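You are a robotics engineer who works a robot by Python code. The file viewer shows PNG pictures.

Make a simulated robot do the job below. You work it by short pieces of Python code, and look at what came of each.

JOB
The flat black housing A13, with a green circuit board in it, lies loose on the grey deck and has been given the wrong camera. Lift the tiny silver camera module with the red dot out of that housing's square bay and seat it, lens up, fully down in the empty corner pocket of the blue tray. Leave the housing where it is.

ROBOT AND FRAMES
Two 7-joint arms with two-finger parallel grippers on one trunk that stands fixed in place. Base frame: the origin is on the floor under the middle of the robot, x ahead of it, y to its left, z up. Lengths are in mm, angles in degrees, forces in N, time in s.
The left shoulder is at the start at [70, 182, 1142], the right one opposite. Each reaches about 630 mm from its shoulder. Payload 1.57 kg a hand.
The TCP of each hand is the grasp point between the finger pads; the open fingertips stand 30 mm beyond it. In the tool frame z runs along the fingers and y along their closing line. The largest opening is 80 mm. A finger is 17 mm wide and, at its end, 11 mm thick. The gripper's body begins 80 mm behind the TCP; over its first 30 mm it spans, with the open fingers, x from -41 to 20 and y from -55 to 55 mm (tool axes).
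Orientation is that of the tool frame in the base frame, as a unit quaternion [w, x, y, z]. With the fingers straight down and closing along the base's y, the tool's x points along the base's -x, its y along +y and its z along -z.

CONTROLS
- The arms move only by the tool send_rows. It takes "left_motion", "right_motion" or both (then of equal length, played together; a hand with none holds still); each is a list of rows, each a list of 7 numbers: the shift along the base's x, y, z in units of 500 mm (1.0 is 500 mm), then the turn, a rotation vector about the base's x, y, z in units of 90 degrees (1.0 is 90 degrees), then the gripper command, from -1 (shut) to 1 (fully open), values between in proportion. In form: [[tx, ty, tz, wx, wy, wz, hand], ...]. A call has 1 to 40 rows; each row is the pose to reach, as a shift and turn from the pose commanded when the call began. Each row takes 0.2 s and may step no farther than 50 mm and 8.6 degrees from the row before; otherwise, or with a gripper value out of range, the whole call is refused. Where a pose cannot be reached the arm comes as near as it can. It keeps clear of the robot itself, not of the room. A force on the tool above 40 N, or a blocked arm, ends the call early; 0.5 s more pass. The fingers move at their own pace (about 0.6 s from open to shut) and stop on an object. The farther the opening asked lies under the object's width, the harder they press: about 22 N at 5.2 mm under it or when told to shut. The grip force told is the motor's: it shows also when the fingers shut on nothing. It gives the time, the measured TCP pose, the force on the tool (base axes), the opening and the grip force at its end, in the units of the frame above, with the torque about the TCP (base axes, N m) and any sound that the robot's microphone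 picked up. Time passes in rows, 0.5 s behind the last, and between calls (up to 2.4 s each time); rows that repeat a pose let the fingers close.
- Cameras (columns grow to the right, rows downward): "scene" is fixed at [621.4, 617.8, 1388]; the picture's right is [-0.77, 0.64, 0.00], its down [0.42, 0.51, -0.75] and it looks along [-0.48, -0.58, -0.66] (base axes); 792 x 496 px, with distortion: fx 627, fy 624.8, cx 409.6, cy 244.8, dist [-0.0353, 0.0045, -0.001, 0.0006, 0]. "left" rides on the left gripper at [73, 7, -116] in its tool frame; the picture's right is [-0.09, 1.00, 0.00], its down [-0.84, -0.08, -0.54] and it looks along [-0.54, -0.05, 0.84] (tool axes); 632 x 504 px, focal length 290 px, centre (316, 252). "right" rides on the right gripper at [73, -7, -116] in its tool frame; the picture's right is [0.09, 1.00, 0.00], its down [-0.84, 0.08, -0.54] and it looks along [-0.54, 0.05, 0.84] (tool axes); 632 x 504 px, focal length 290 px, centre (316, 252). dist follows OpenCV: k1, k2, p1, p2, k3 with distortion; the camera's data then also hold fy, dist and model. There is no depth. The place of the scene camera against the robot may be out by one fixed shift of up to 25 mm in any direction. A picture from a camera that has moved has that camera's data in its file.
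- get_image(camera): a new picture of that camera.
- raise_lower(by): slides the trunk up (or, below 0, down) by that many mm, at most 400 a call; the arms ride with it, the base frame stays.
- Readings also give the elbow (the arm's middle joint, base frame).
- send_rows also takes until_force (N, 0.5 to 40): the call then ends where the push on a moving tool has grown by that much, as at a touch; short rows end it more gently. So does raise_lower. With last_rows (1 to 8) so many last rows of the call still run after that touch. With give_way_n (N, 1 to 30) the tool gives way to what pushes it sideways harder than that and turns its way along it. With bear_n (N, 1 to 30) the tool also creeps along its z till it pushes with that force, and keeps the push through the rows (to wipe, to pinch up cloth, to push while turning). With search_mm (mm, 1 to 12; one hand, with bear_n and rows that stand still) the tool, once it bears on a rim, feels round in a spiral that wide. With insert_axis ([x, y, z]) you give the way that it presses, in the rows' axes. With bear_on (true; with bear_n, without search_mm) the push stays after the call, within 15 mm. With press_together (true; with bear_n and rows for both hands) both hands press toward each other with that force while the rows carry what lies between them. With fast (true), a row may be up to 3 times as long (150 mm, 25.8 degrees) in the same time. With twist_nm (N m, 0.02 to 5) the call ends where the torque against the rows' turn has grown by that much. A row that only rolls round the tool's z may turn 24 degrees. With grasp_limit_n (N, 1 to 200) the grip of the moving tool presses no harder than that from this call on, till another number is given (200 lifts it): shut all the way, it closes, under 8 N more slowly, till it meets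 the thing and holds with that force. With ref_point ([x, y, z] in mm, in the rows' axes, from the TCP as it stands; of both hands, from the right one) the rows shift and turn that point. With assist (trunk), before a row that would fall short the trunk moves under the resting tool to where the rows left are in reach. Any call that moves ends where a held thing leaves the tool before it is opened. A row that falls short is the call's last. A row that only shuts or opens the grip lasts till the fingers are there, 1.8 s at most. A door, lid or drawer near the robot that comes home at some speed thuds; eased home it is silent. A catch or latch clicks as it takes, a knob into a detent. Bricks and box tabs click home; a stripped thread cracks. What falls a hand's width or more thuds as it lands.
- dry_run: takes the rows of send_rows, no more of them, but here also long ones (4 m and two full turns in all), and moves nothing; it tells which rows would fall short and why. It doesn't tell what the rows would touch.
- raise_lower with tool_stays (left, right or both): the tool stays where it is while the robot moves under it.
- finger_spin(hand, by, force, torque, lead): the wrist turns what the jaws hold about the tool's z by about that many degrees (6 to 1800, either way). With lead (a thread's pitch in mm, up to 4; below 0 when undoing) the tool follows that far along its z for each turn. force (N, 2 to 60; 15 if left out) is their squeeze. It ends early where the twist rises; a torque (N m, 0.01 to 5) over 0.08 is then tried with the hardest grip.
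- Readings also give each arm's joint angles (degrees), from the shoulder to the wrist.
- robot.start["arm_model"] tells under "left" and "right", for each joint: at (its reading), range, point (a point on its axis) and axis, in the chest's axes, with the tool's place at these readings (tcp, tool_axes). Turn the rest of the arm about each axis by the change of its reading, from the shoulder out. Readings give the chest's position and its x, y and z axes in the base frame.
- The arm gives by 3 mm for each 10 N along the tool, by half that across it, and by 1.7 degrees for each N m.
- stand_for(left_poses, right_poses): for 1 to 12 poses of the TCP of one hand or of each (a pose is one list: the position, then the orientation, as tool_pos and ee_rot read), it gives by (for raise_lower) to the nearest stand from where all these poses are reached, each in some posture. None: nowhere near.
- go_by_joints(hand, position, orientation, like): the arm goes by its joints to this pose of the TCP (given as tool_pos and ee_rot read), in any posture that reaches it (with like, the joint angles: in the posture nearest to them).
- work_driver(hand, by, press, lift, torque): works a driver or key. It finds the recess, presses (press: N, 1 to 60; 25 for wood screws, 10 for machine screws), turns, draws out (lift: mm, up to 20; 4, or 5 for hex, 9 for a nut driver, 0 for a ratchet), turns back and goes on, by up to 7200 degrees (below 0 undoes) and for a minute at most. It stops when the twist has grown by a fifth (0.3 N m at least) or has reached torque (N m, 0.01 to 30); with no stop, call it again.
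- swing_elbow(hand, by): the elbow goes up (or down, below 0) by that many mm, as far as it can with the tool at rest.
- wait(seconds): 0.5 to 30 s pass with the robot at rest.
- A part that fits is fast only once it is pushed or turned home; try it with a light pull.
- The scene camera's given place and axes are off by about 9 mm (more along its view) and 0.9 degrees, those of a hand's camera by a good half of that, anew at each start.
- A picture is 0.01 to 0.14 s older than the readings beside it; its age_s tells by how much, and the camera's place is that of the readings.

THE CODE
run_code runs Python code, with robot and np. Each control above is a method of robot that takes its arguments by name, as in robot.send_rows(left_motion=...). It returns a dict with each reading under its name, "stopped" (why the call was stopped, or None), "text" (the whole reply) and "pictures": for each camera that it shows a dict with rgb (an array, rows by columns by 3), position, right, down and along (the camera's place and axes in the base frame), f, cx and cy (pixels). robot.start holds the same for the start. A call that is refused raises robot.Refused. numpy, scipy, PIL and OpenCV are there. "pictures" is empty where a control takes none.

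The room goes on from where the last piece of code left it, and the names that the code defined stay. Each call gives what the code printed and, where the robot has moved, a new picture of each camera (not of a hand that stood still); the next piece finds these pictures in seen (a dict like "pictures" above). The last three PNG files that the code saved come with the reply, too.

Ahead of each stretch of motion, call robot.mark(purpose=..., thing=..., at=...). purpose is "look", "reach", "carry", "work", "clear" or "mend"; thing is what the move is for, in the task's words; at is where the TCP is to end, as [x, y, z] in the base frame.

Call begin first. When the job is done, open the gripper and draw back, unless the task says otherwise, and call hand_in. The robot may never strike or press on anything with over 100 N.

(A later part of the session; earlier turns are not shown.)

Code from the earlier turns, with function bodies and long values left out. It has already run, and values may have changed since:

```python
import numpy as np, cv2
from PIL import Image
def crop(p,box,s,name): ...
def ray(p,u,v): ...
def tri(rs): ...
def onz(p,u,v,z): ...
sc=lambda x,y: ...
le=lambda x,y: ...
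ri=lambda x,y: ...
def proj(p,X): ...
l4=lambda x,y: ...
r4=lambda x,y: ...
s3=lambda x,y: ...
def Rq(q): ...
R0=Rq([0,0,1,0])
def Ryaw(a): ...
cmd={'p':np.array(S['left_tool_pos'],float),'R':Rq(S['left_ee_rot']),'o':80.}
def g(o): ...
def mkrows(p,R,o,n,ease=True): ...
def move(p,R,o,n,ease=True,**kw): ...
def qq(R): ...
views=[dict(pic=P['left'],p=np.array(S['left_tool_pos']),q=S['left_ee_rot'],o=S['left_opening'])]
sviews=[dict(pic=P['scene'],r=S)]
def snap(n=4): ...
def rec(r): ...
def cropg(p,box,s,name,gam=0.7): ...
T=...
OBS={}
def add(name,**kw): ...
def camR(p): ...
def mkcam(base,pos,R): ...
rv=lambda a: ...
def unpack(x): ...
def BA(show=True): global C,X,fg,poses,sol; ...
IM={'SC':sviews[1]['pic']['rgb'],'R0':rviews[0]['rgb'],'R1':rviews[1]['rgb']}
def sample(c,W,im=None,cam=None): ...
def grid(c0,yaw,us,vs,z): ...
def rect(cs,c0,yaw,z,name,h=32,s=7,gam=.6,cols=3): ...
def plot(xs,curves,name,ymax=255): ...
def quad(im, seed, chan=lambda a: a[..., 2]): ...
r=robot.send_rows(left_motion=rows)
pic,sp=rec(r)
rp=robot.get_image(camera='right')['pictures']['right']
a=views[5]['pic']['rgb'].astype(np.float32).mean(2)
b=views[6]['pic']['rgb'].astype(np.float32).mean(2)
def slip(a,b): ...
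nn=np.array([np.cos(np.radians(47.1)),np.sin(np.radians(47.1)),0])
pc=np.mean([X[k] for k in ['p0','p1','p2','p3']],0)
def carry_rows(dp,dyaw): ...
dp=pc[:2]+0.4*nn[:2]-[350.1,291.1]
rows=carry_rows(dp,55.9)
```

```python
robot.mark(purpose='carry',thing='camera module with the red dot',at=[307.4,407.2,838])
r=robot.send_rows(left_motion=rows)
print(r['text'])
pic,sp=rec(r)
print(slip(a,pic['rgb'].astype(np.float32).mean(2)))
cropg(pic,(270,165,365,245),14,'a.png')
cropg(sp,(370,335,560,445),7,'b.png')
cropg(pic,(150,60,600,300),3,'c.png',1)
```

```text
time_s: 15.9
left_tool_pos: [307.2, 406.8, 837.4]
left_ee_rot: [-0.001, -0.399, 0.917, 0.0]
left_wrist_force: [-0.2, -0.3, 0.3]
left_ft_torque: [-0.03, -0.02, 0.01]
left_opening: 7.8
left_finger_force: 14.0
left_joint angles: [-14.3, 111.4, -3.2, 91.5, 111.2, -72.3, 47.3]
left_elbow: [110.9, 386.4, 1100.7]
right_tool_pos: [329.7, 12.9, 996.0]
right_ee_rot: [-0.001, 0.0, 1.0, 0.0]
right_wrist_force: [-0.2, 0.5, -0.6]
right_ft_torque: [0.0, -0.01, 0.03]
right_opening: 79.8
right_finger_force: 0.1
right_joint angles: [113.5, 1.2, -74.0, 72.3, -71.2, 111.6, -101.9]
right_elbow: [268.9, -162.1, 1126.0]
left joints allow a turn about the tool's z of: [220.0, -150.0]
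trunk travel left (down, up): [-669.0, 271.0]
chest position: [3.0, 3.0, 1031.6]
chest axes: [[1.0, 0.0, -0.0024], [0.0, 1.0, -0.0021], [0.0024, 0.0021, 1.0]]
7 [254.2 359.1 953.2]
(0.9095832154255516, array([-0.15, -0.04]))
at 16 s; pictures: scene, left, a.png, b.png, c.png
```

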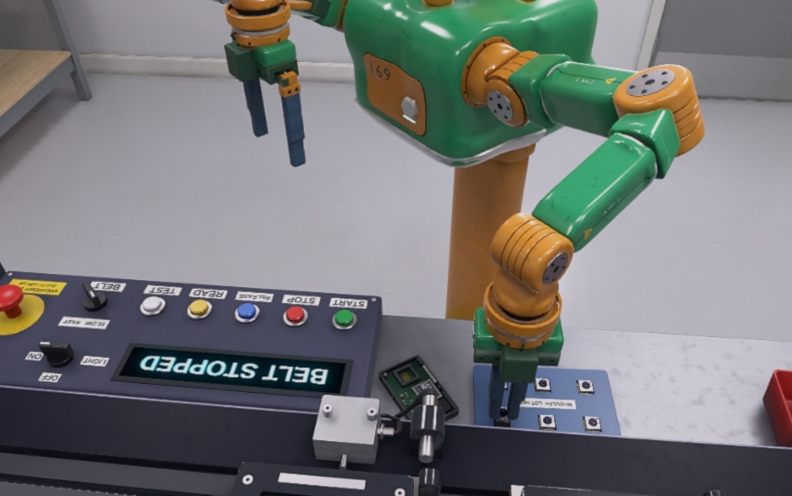

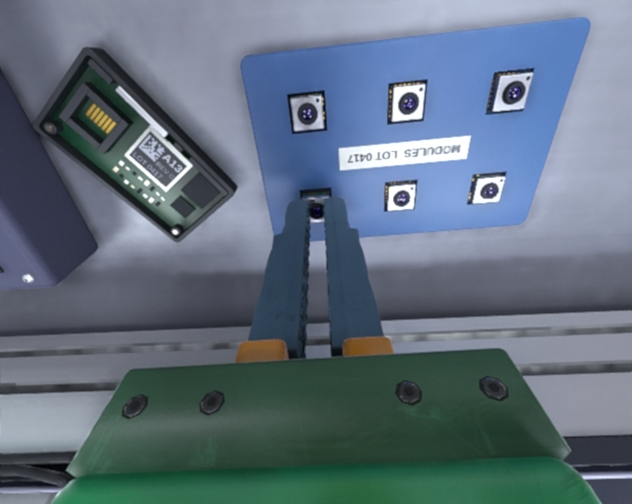

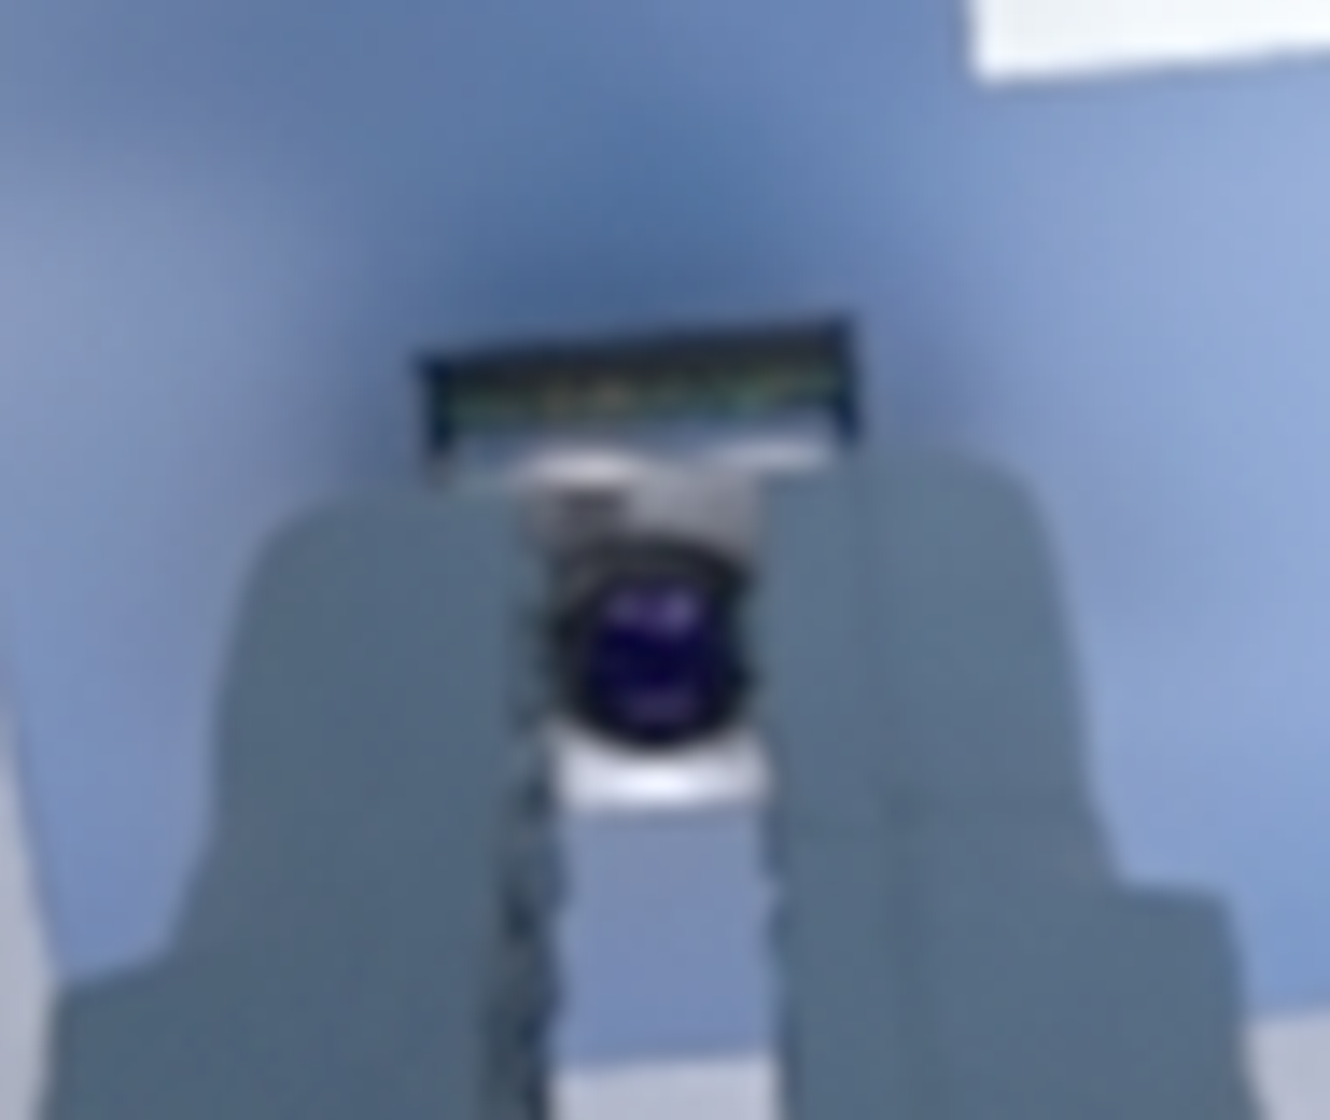

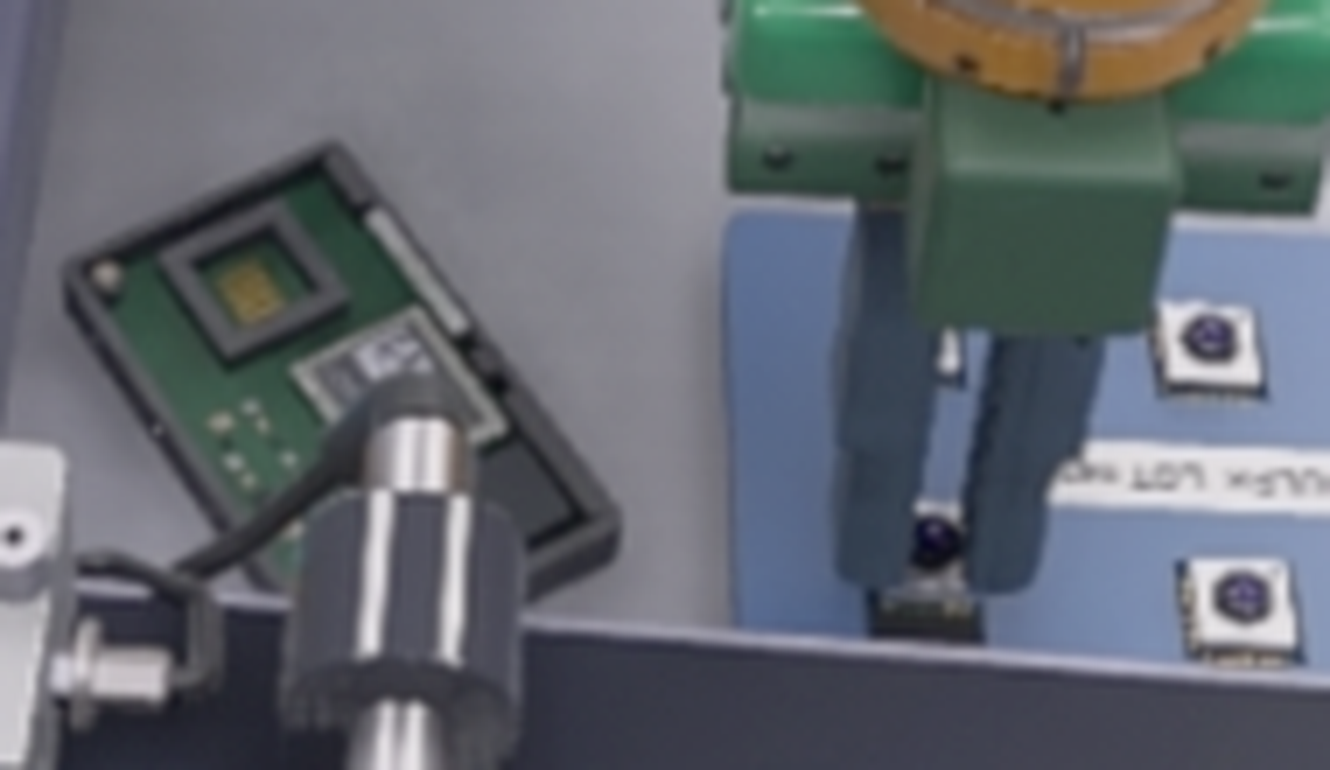

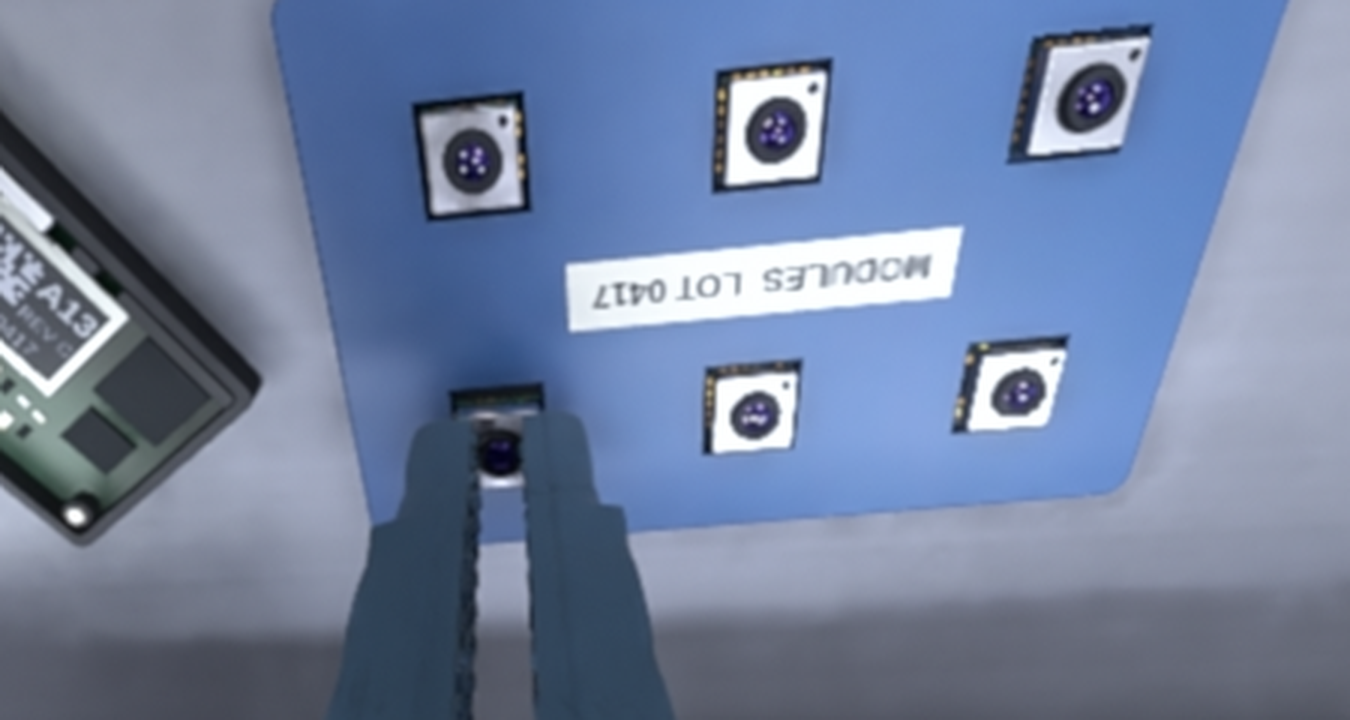

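```python
T['L7a']=('L7',270,165,14); T['L7c']=('L7',150,60,3); T['L7']=('L7',0,0,1); IM['L7']=views[7]['pic']['rgb']
add('p0',L7a=(414,356)); add('p1',L7a=(858,315)); add('ld',L7a=(975,88))
for k,u in dict(la=(566,264),lb=(964,225),lc=(952,296),m1=(472,160),m2=(776,130),m3=(1091,98),m5=(756,414),m6=(1020,392),m1dot=(503,121),m6dot=(1056,362)).items(): add(k,L7c=u)
add('psf',L7=(28,278.5))
BA(False)
p,R,o=poses[7]; print(p,views[7]['p'],(R*R0.inv()).as_rotvec(degrees=True),sol.x[:6],fg)
for k in OBS:
    if 'L7' in OBS[k]: print(k,proj(C['L7'],X[k])-OBS[k]['L7'])
PK=np.array([X[k] for k in ['p0','p1','p2','p3']]); print(PK,'\n',R.inv().apply(PK-p),R.inv().apply(PK.mean(0)-p))
p4,R4,_=poses[4]; lt=R4.inv().apply(X['lens']-p4); print('lens in tool at touch',lt)
# lens now
L=onz(C['L7'],270+375/8,140+569/8,p[2]-lt[2]); print('lens now',L,R.inv().apply(L-p),'pocket-lens',PK.mean(0)-L)
L2=onz(C['L7'],270+655/14,165+645/14,p[2]-lt[2]); print(L2)
print('scene tri',tri([ray(C['L7'],270+655/14,165+645/14),ray(C['SC'],370+936/7,335+540/7)]))
print('far edge',R.inv().apply(onz(C['L7'],270+665/14,165+808/14,p[2]-lt[2])-p))
rect(['L7'],L,47.1,p[2]-lt[2],'a.png',h=16,s=30,cols=1)
rect(['L7'],L,47.1,PK[:,2].mean(),'b.png',h=16,s=30,cols=1)
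IM['SC']=sviews[-1]['pic']['rgb']
rect(['SC'],L,47.1,PK[:,2].mean(),'c.png',h=24,s=20,cols=1)
```

```text
[306.86 406.78 837.33] [307.2 406.8 837.4] [ 0.03  0.17 46.94] [-2.06 -0.5  -2.    0.14 -0.71 -0.05] [-0.44  0.73 -0.04]
la [-0.05 -0.03]
lb [0.27 0.15]
lc [-0.09  0.17]
ld [ 0.02 -0.43]
p0 [-0.1  -0.09]
p1 [-0.35  0.05]
m1 [0.14 0.08]
m1dot [-0.   -0.05]
m2 [ 0.07 -0.  ]
m3 [ 0.06 -0.09]
m5 [0.1  0.13]
m6 [-0.11 -0.01]
m6dot [-0.09  0.01]
psf [0.07 0.02]
[[307.84 394.14 794.34]
 [294.36 406.69 794.34]
 [306.74 419.99 794.39]
 [320.24 407.47 794.38]] 
 [[ 8.47 -9.42 43.  ]
 [ 8.51  9.   43.03]
 [-9.66  9.03 42.93]
 [-9.74 -9.38 42.91]] [-0.61 -0.19 42.97]
lens in tool at touch [ 0.5  -0.08 30.06]
lens now [306.45 406.5  807.27] [ 0.42  0.06 30.06] pocket-lens [  0.84   0.57 -12.91]
[306.46 406.44 807.27]
scene tri (array([306.  , 406.36, 808.15]), [0.2, 0.2])
far edge [-6.88 -0.23 30.05]
at 16 s; pictures: a.png, b.png, c.png
```

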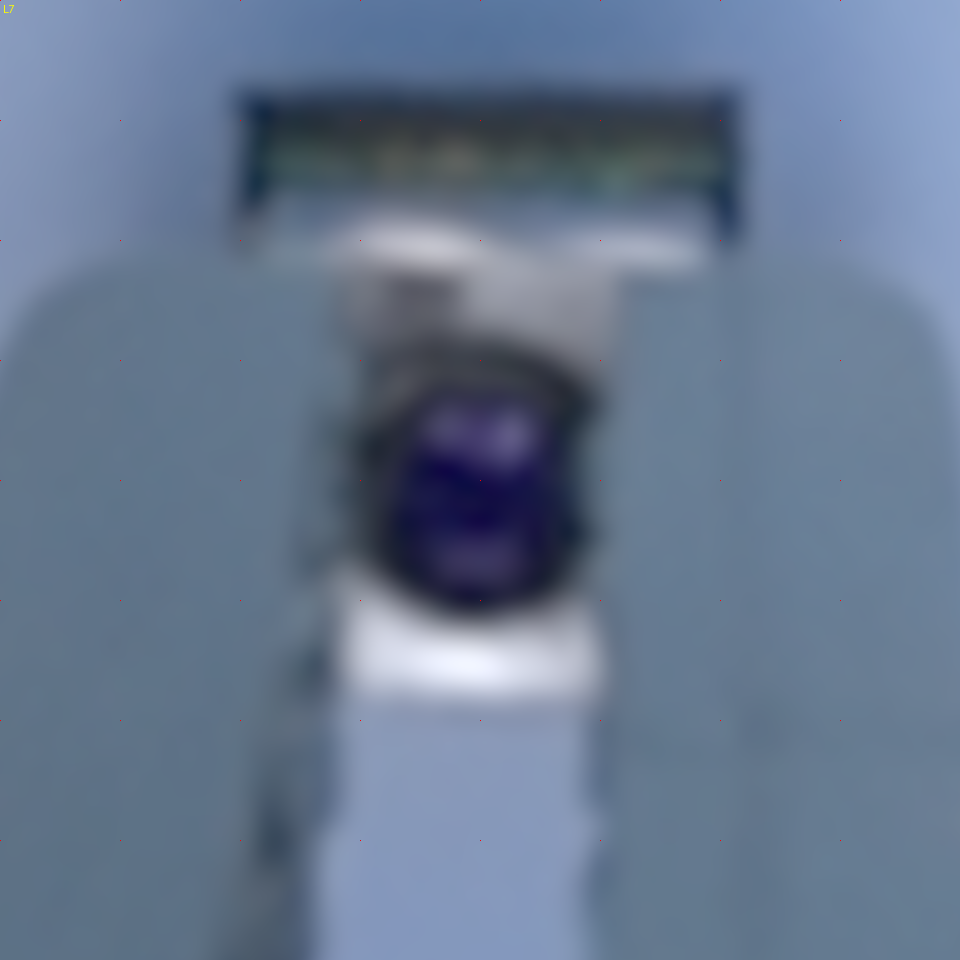

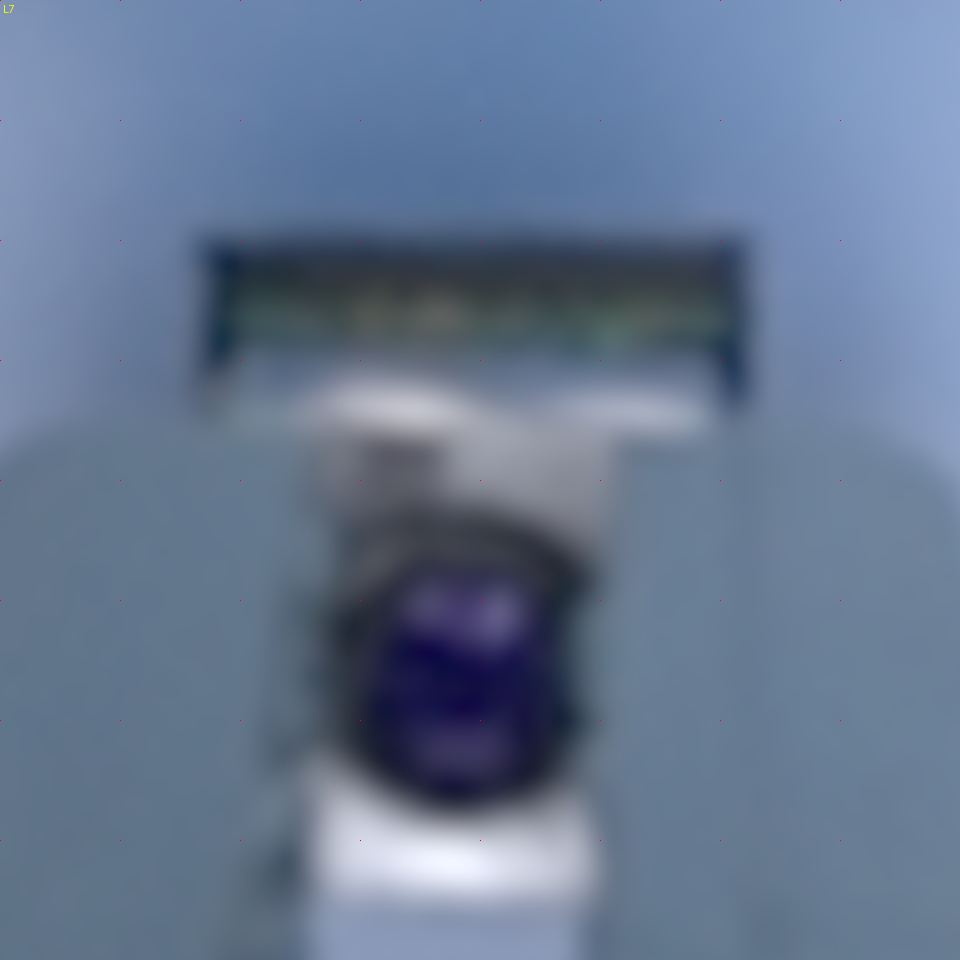

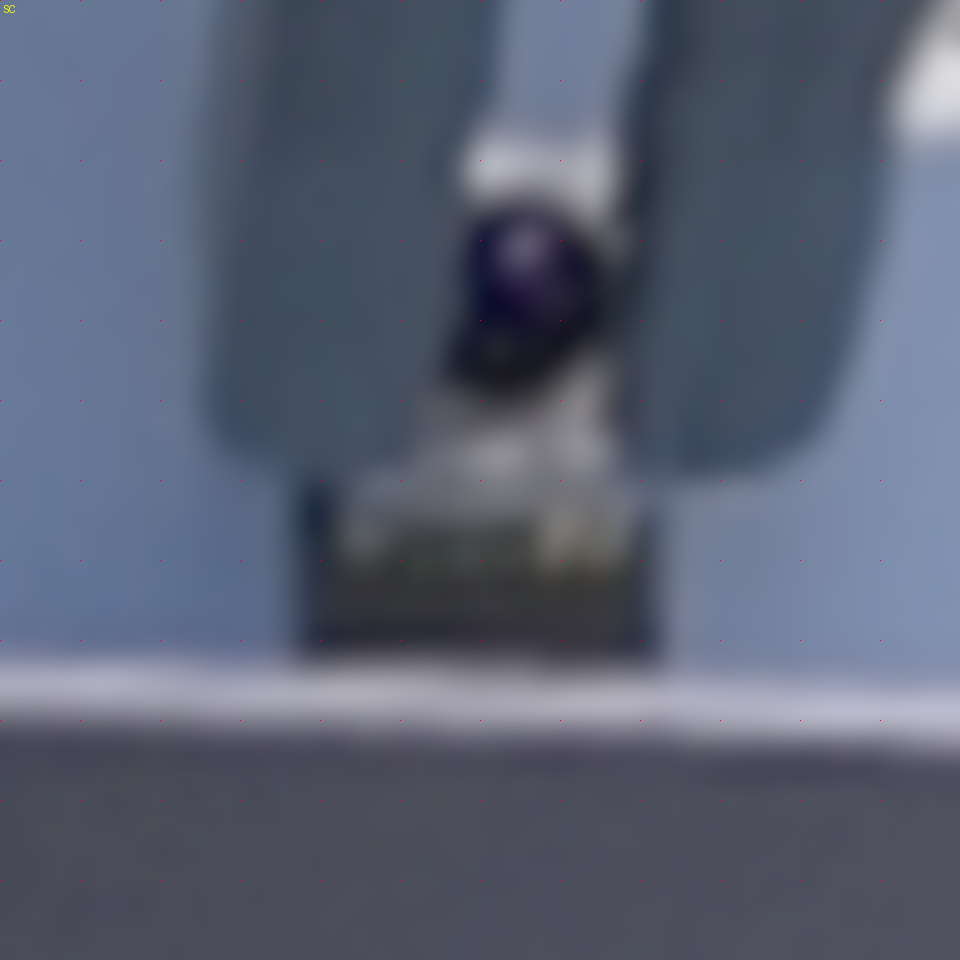

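```python
print(X['m1'],X['m5'])
robot.mark(purpose='carry',thing='camera module with the red dot',at=[307.8,407.4,828])
zs=[-1.5,-3.3,-4.8,-6,-7,-7.8,-8.5,-9.1,-9.6,-10.1,-10.6,-11.1,-11.6]
rows=[[0.95*min(1,(i+1)/2)/500,0.6*min(1,(i+1)/2)/500,z/500,0,0,0,-1] for i,z in enumerate(zs)]
r=robot.send_rows(left_motion=rows,until_force=2.5)
print(r['text'])
pic,sp=rec(r)
print(slip(views[7]['pic']['rgb'].astype(np.float32).mean(2),pic['rgb'].astype(np.float32).mean(2)))
cropg(pic,(270,165,365,245),14,'a.png')
cropg(sp,(465,375,565,445),12,'b.png')
cropg(pic,(150,60,600,300),3,'c.png',1)
```

```text
[273.28 370.57 798.04] [270.61 440.83 798.02]
time_s: 18.9
left_tool_pos: [308.2, 408.1, 827.5]
left_ee_rot: [-0.002, -0.398, 0.918, 0.001]
left_wrist_force: [1.3, 0.3, 0.6]
left_ft_torque: [-0.04, -0.02, 0.0]
left_opening: 7.8
left_finger_force: 14.9
left_joint angles: [-17.3, 110.8, -2.0, 91.2, 110.5, -70.5, 47.4]
left_elbow: [110.4, 387.1, 1098.9]
right_tool_pos: [329.6, 12.9, 995.9]
right_ee_rot: [-0.001, 0.0, 1.0, 0.0]
right_wrist_force: [0.3, 0.5, -0.5]
right_ft_torque: [0.0, 0.0, 0.01]
right_opening: 79.8
right_finger_force: 0.2
right_joint angles: [113.5, 1.1, -74.1, 72.2, -71.2, 111.6, -102.0]
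right_elbow: [268.9, -162.1, 1126.0]
left joints allow a turn about the tool's z of: [220.0, -150.0]
trunk travel left (down, up): [-669.0, 271.0]
chest position: [2.8, 2.8, 1031.6]
chest axes: [[1.0, 0.0, -0.0022], [0.0, 1.0, -0.0018], [0.0022, 0.0018, 1.0]]
stopped in row 12 (left hand): the force on the tool changed by as much as was asked; the commanded pose now lies on the row's line, as far along as the tool got
8 [253.7 359.8 943.6]
(0.9889455451569776, array([-0.03, -0.11]))
at 19 s; pictures: scene, left, a.png, b.png, c.png
```

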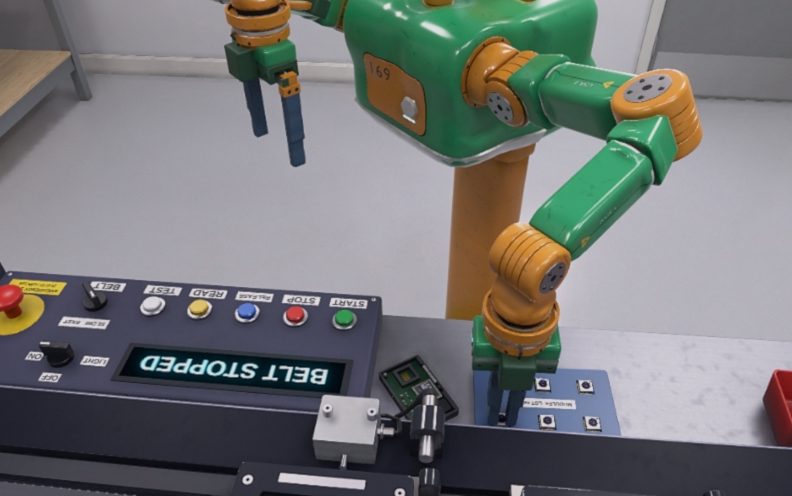

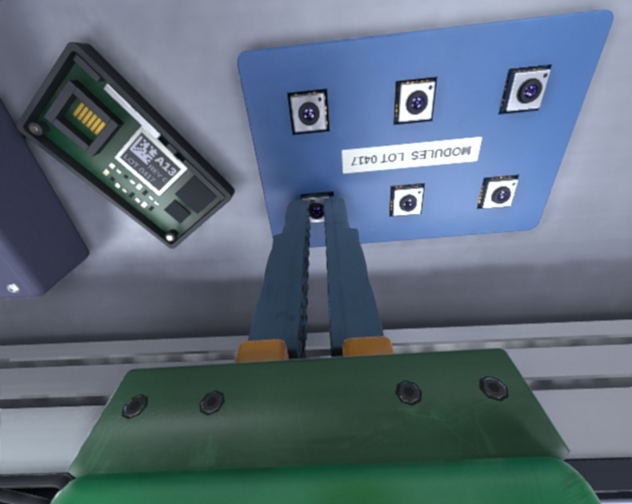

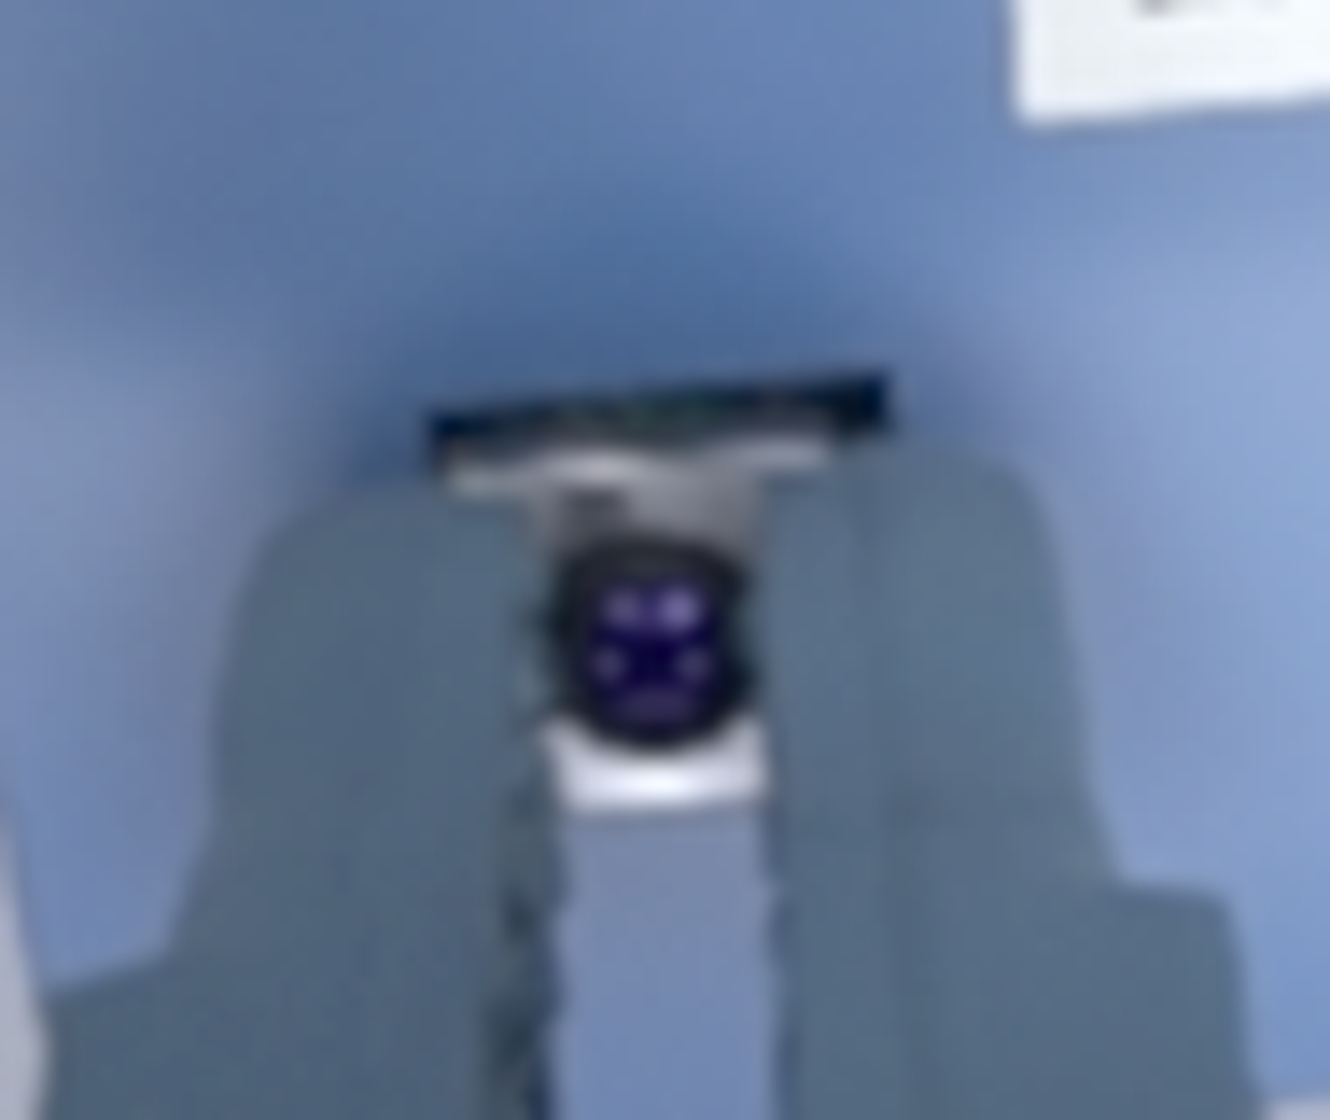

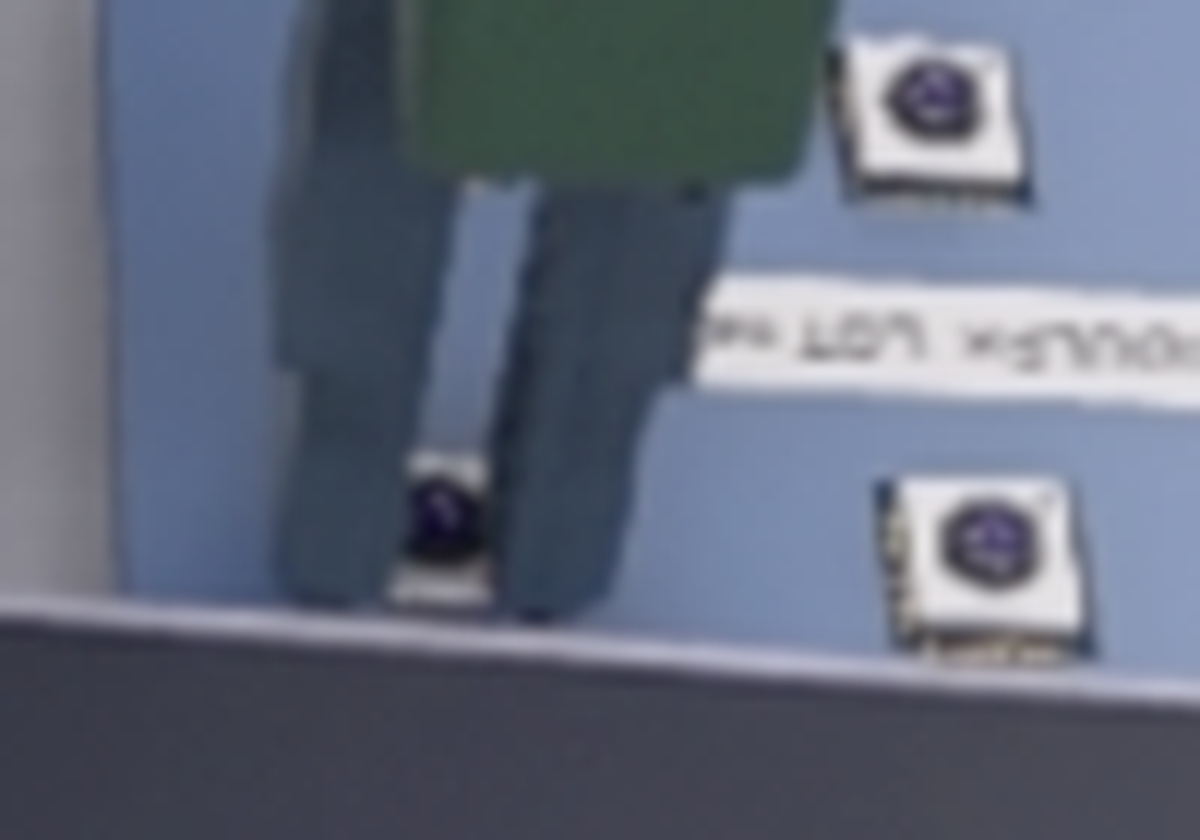

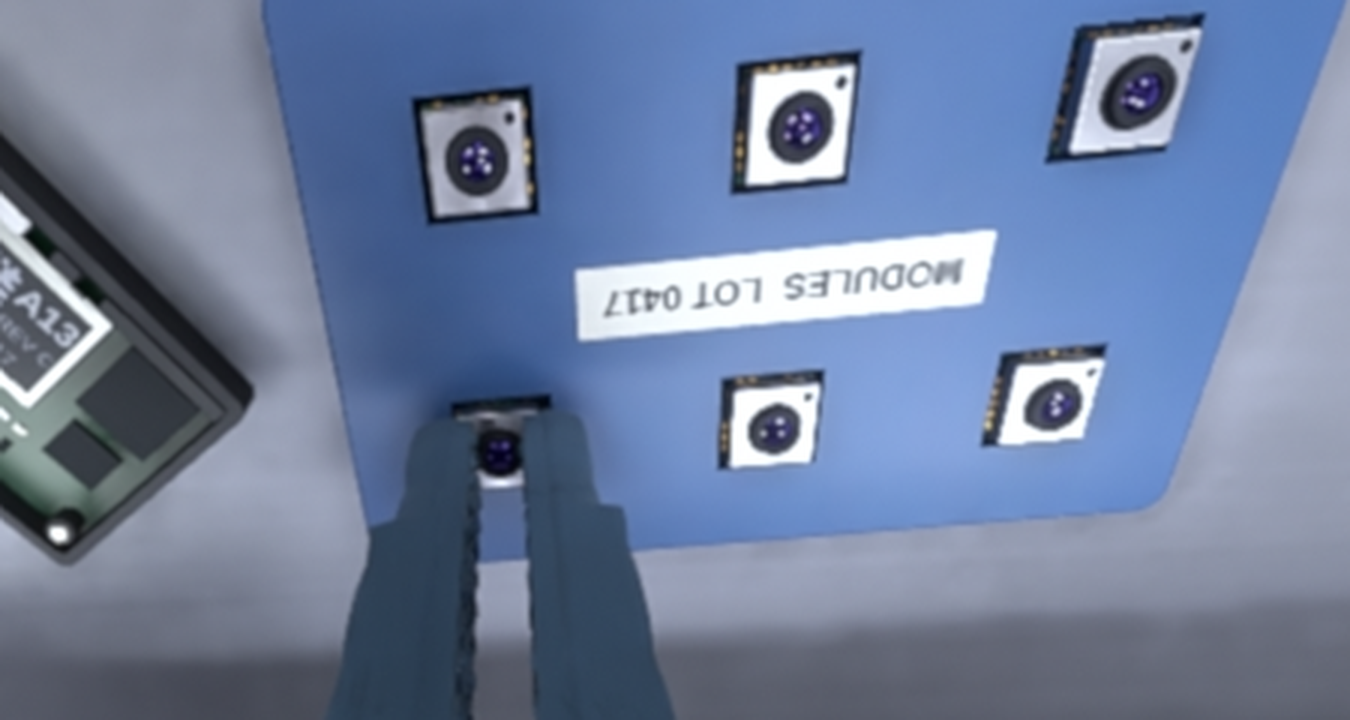

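```python
robot.mark(purpose='clear',thing='camera module with the red dot',at=[308,407.5,908])
rows=[[0,0,0,0,0,0,g(16)],[0,0,0.4/500,0,0,0,g(26)]]+[[0,0,z/500,0,0,0,g(36)] for z in (2,8,22,42,62,75,80)]
r=robot.send_rows(left_motion=rows)
print(r['text'])
pic,sp=rec(r)
cropg(pic,(260,70,480,230),6,'a.png',1)
cropg(sp,(365,345,630,445),5,'b.png',1)
```

```text
time_s: 21.4
left_tool_pos: [307.9, 406.9, 907.0]
left_ee_rot: [0.001, -0.398, 0.918, 0.001]
left_wrist_force: [0.3, 0.3, 0.3]
left_ft_torque: [0.03, 0.02, -0.01]
left_opening: 35.6
left_finger_force: 0.0
left_joint angles: [-7.2, 117.2, 0.4, 87.3, 117.0, -84.2, 44.7]
left_elbow: [104.2, 376.9, 1131.0]
right_tool_pos: [329.5, 13.1, 996.1]
right_ee_rot: [-0.001, 0.0, 1.0, 0.0]
right_wrist_force: [1.0, -0.7, 0.8]
right_ft_torque: [0.01, 0.02, 0.0]
right_opening: 79.8
right_finger_force: 0.1
right_joint angles: [113.5, 1.2, -74.0, 72.3, -71.2, 111.6, -101.9]
right_elbow: [268.9, -162.1, 1126.0]
left joints allow a turn about the tool's z of: [220.0, -150.0]
trunk travel left (down, up): [-669.0, 271.0]
chest position: [2.4, 1.2, 1031.1]
chest axes: [[1.0, 0.0, -0.0023], [0.0, 1.0, -0.0021], [0.0023, 0.0021, 1.0]]
9 [ 253.1  358.6 1023. ]
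at 21 s; pictures: scene, left, a.png, b.png
```

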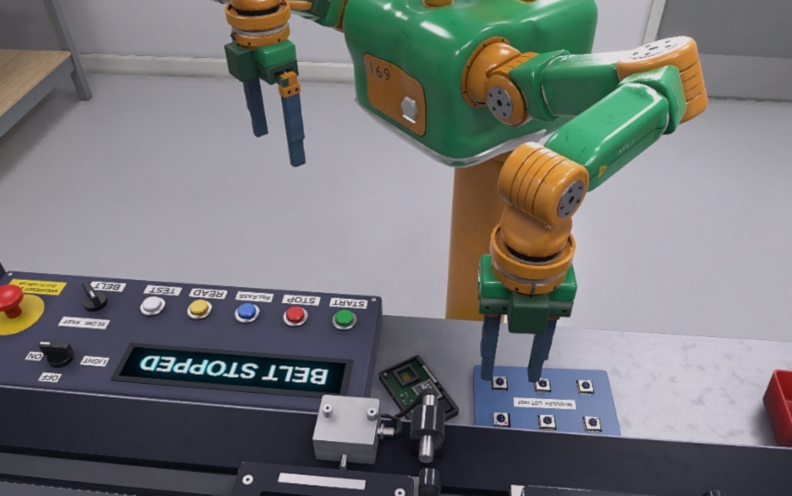

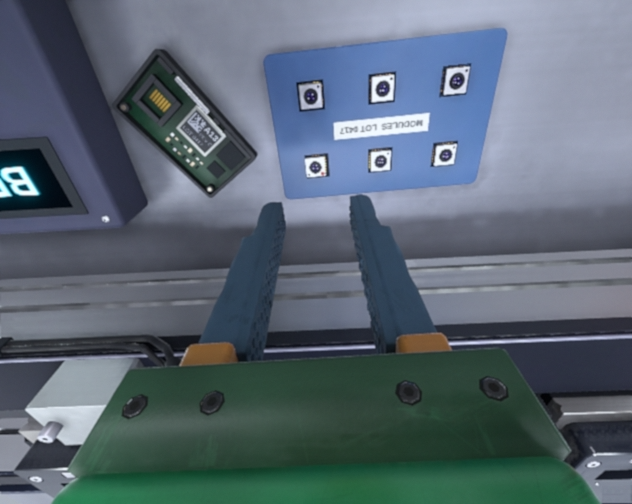

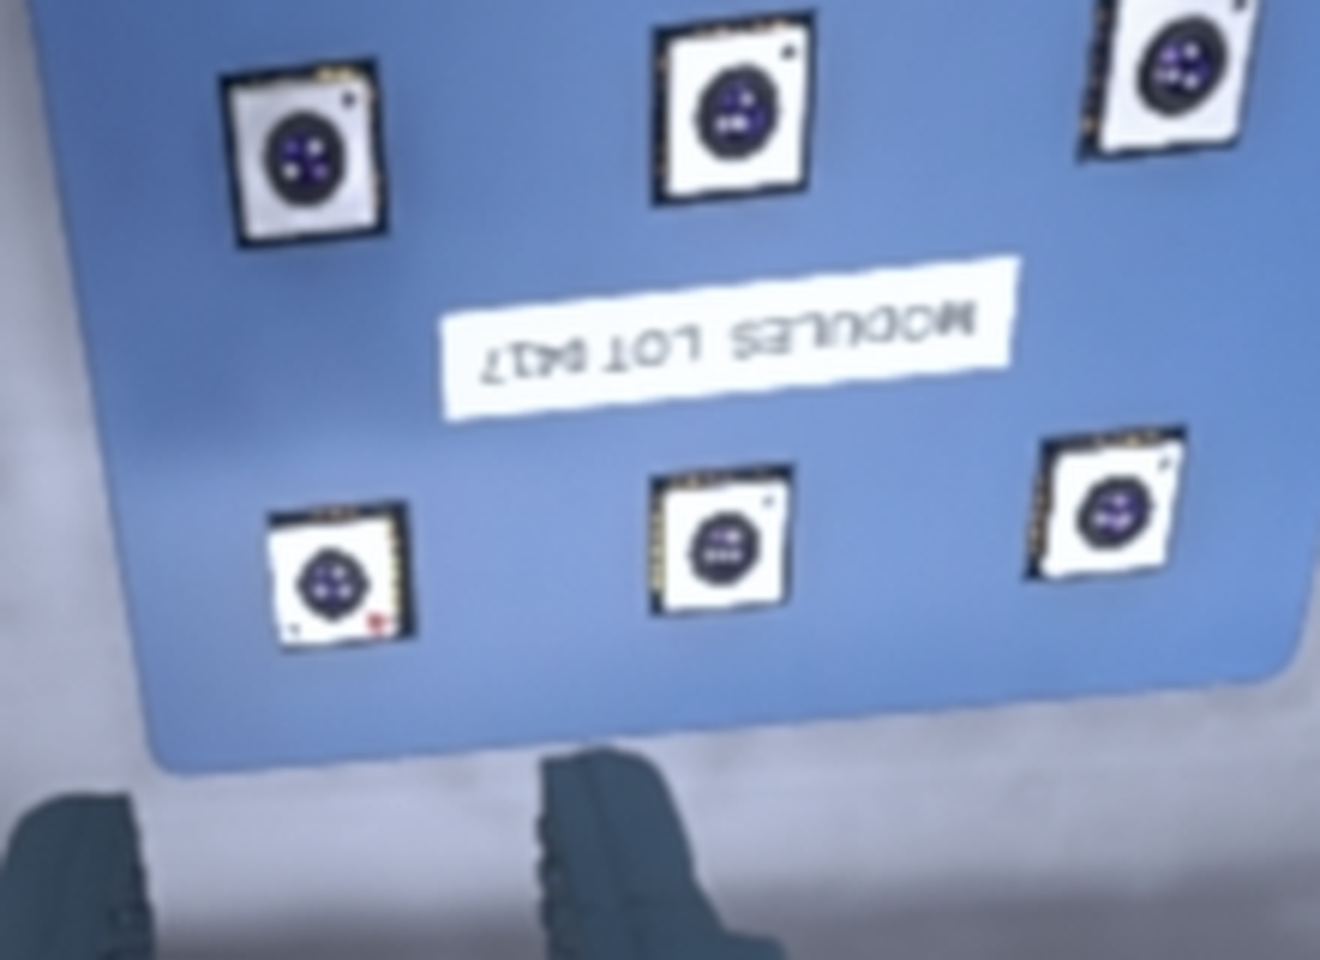

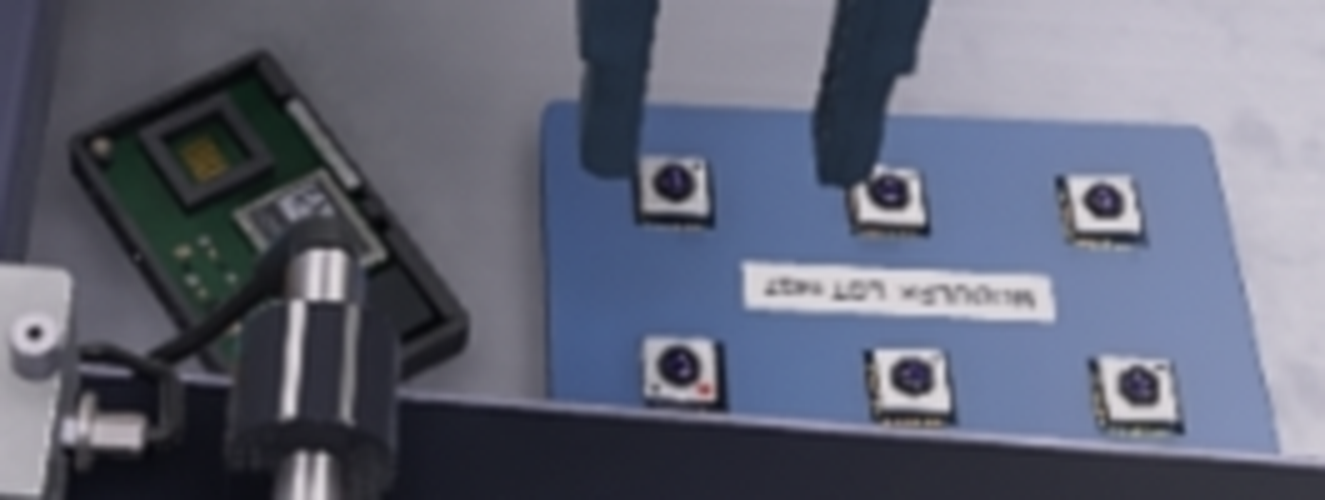

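```python
T['L9a']=('L9',260,70,6); IM['L9']=views[9]['pic']['rgb']; IM['SC']=sviews[-1]['pic']['rgb']
for k,u in dict(la=(438,317),lb=(1023,254),lc=(1008,367),ld=(446,423),m1=(305,159),m2=(738,111),m3=(1182,65),m5=(725,548),m6=(1115,512),m1dot=(348,99),m6dot=(1165,463),p0=(263,512),p1=(410,499)).items(): add(k,L9a=u)
BA(False)
s5=lambda x,y:(365+x/5,345+y/5); l6=lambda x,y:(260+x/6,70+y/6)
for k,(u,v) in {'lens':(l6(333,584),s5(678,366)),'red':(l6(378,623),s5(705,389)),'sdot':(l6(294,629),s5(655,387)),'m5':(l6(725,548),s5(912,376)),'m1':(l6(305,159),s5(674,182)),'m1dot':(l6(348,99),s5(697,166))}.items():
    print(k,tri([ray(C['L9'],*u),ray(C['SC'],*v)]))
pc=np.mean([X[k] for k in ['p0','p1','p2','p3']],0); print(pc)
ev=np.array([-nn[1],nn[0],0]); t=np.arange(-13,13,1/18)
ims=[[np.clip(sample(c,grid(pc+ev*k*np.linalg.norm(X['m6']-X['m5']),47.1,t,t,797.3)),0,255).astype(np.uint8) for k in range(3)] for c in ('L9','SC')]
im=Image.fromarray(np.vstack([np.hstack(x) for x in ims])); im.save('a.png')
```

```text
lens (array([308.26, 405.89, 797.85]), [0.2, 0.2])
red (array([308.09, 413.82, 798.06]), [0.1, 0.1])
sdot (array([316.11, 406.2 , 797.79]), [0.0, 0.0])
m5 (array([270.79, 440.76, 798.16]), [0.0, 0.0])
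m1 (array([273.44, 370.66, 798.21]), [0.2, 0.2])
m1dot (array([265.62, 370.47, 797.44]), [0.0, 0.0])
[307.3  407.07 794.41]
at 21 s; pictures: a.png
```

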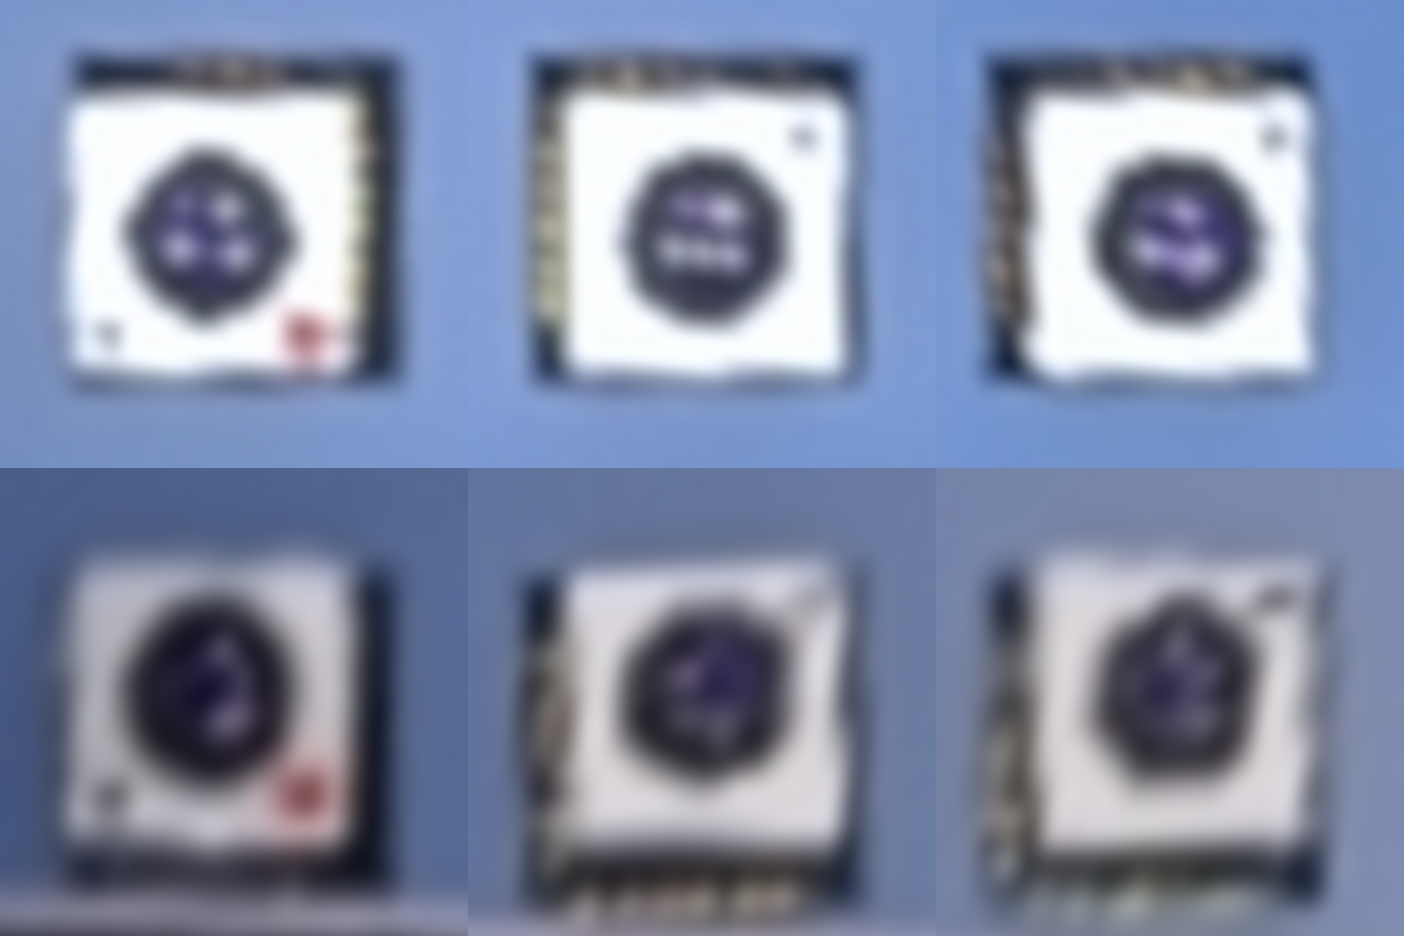

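Request:
hand_in()

```text
Handed in.
```

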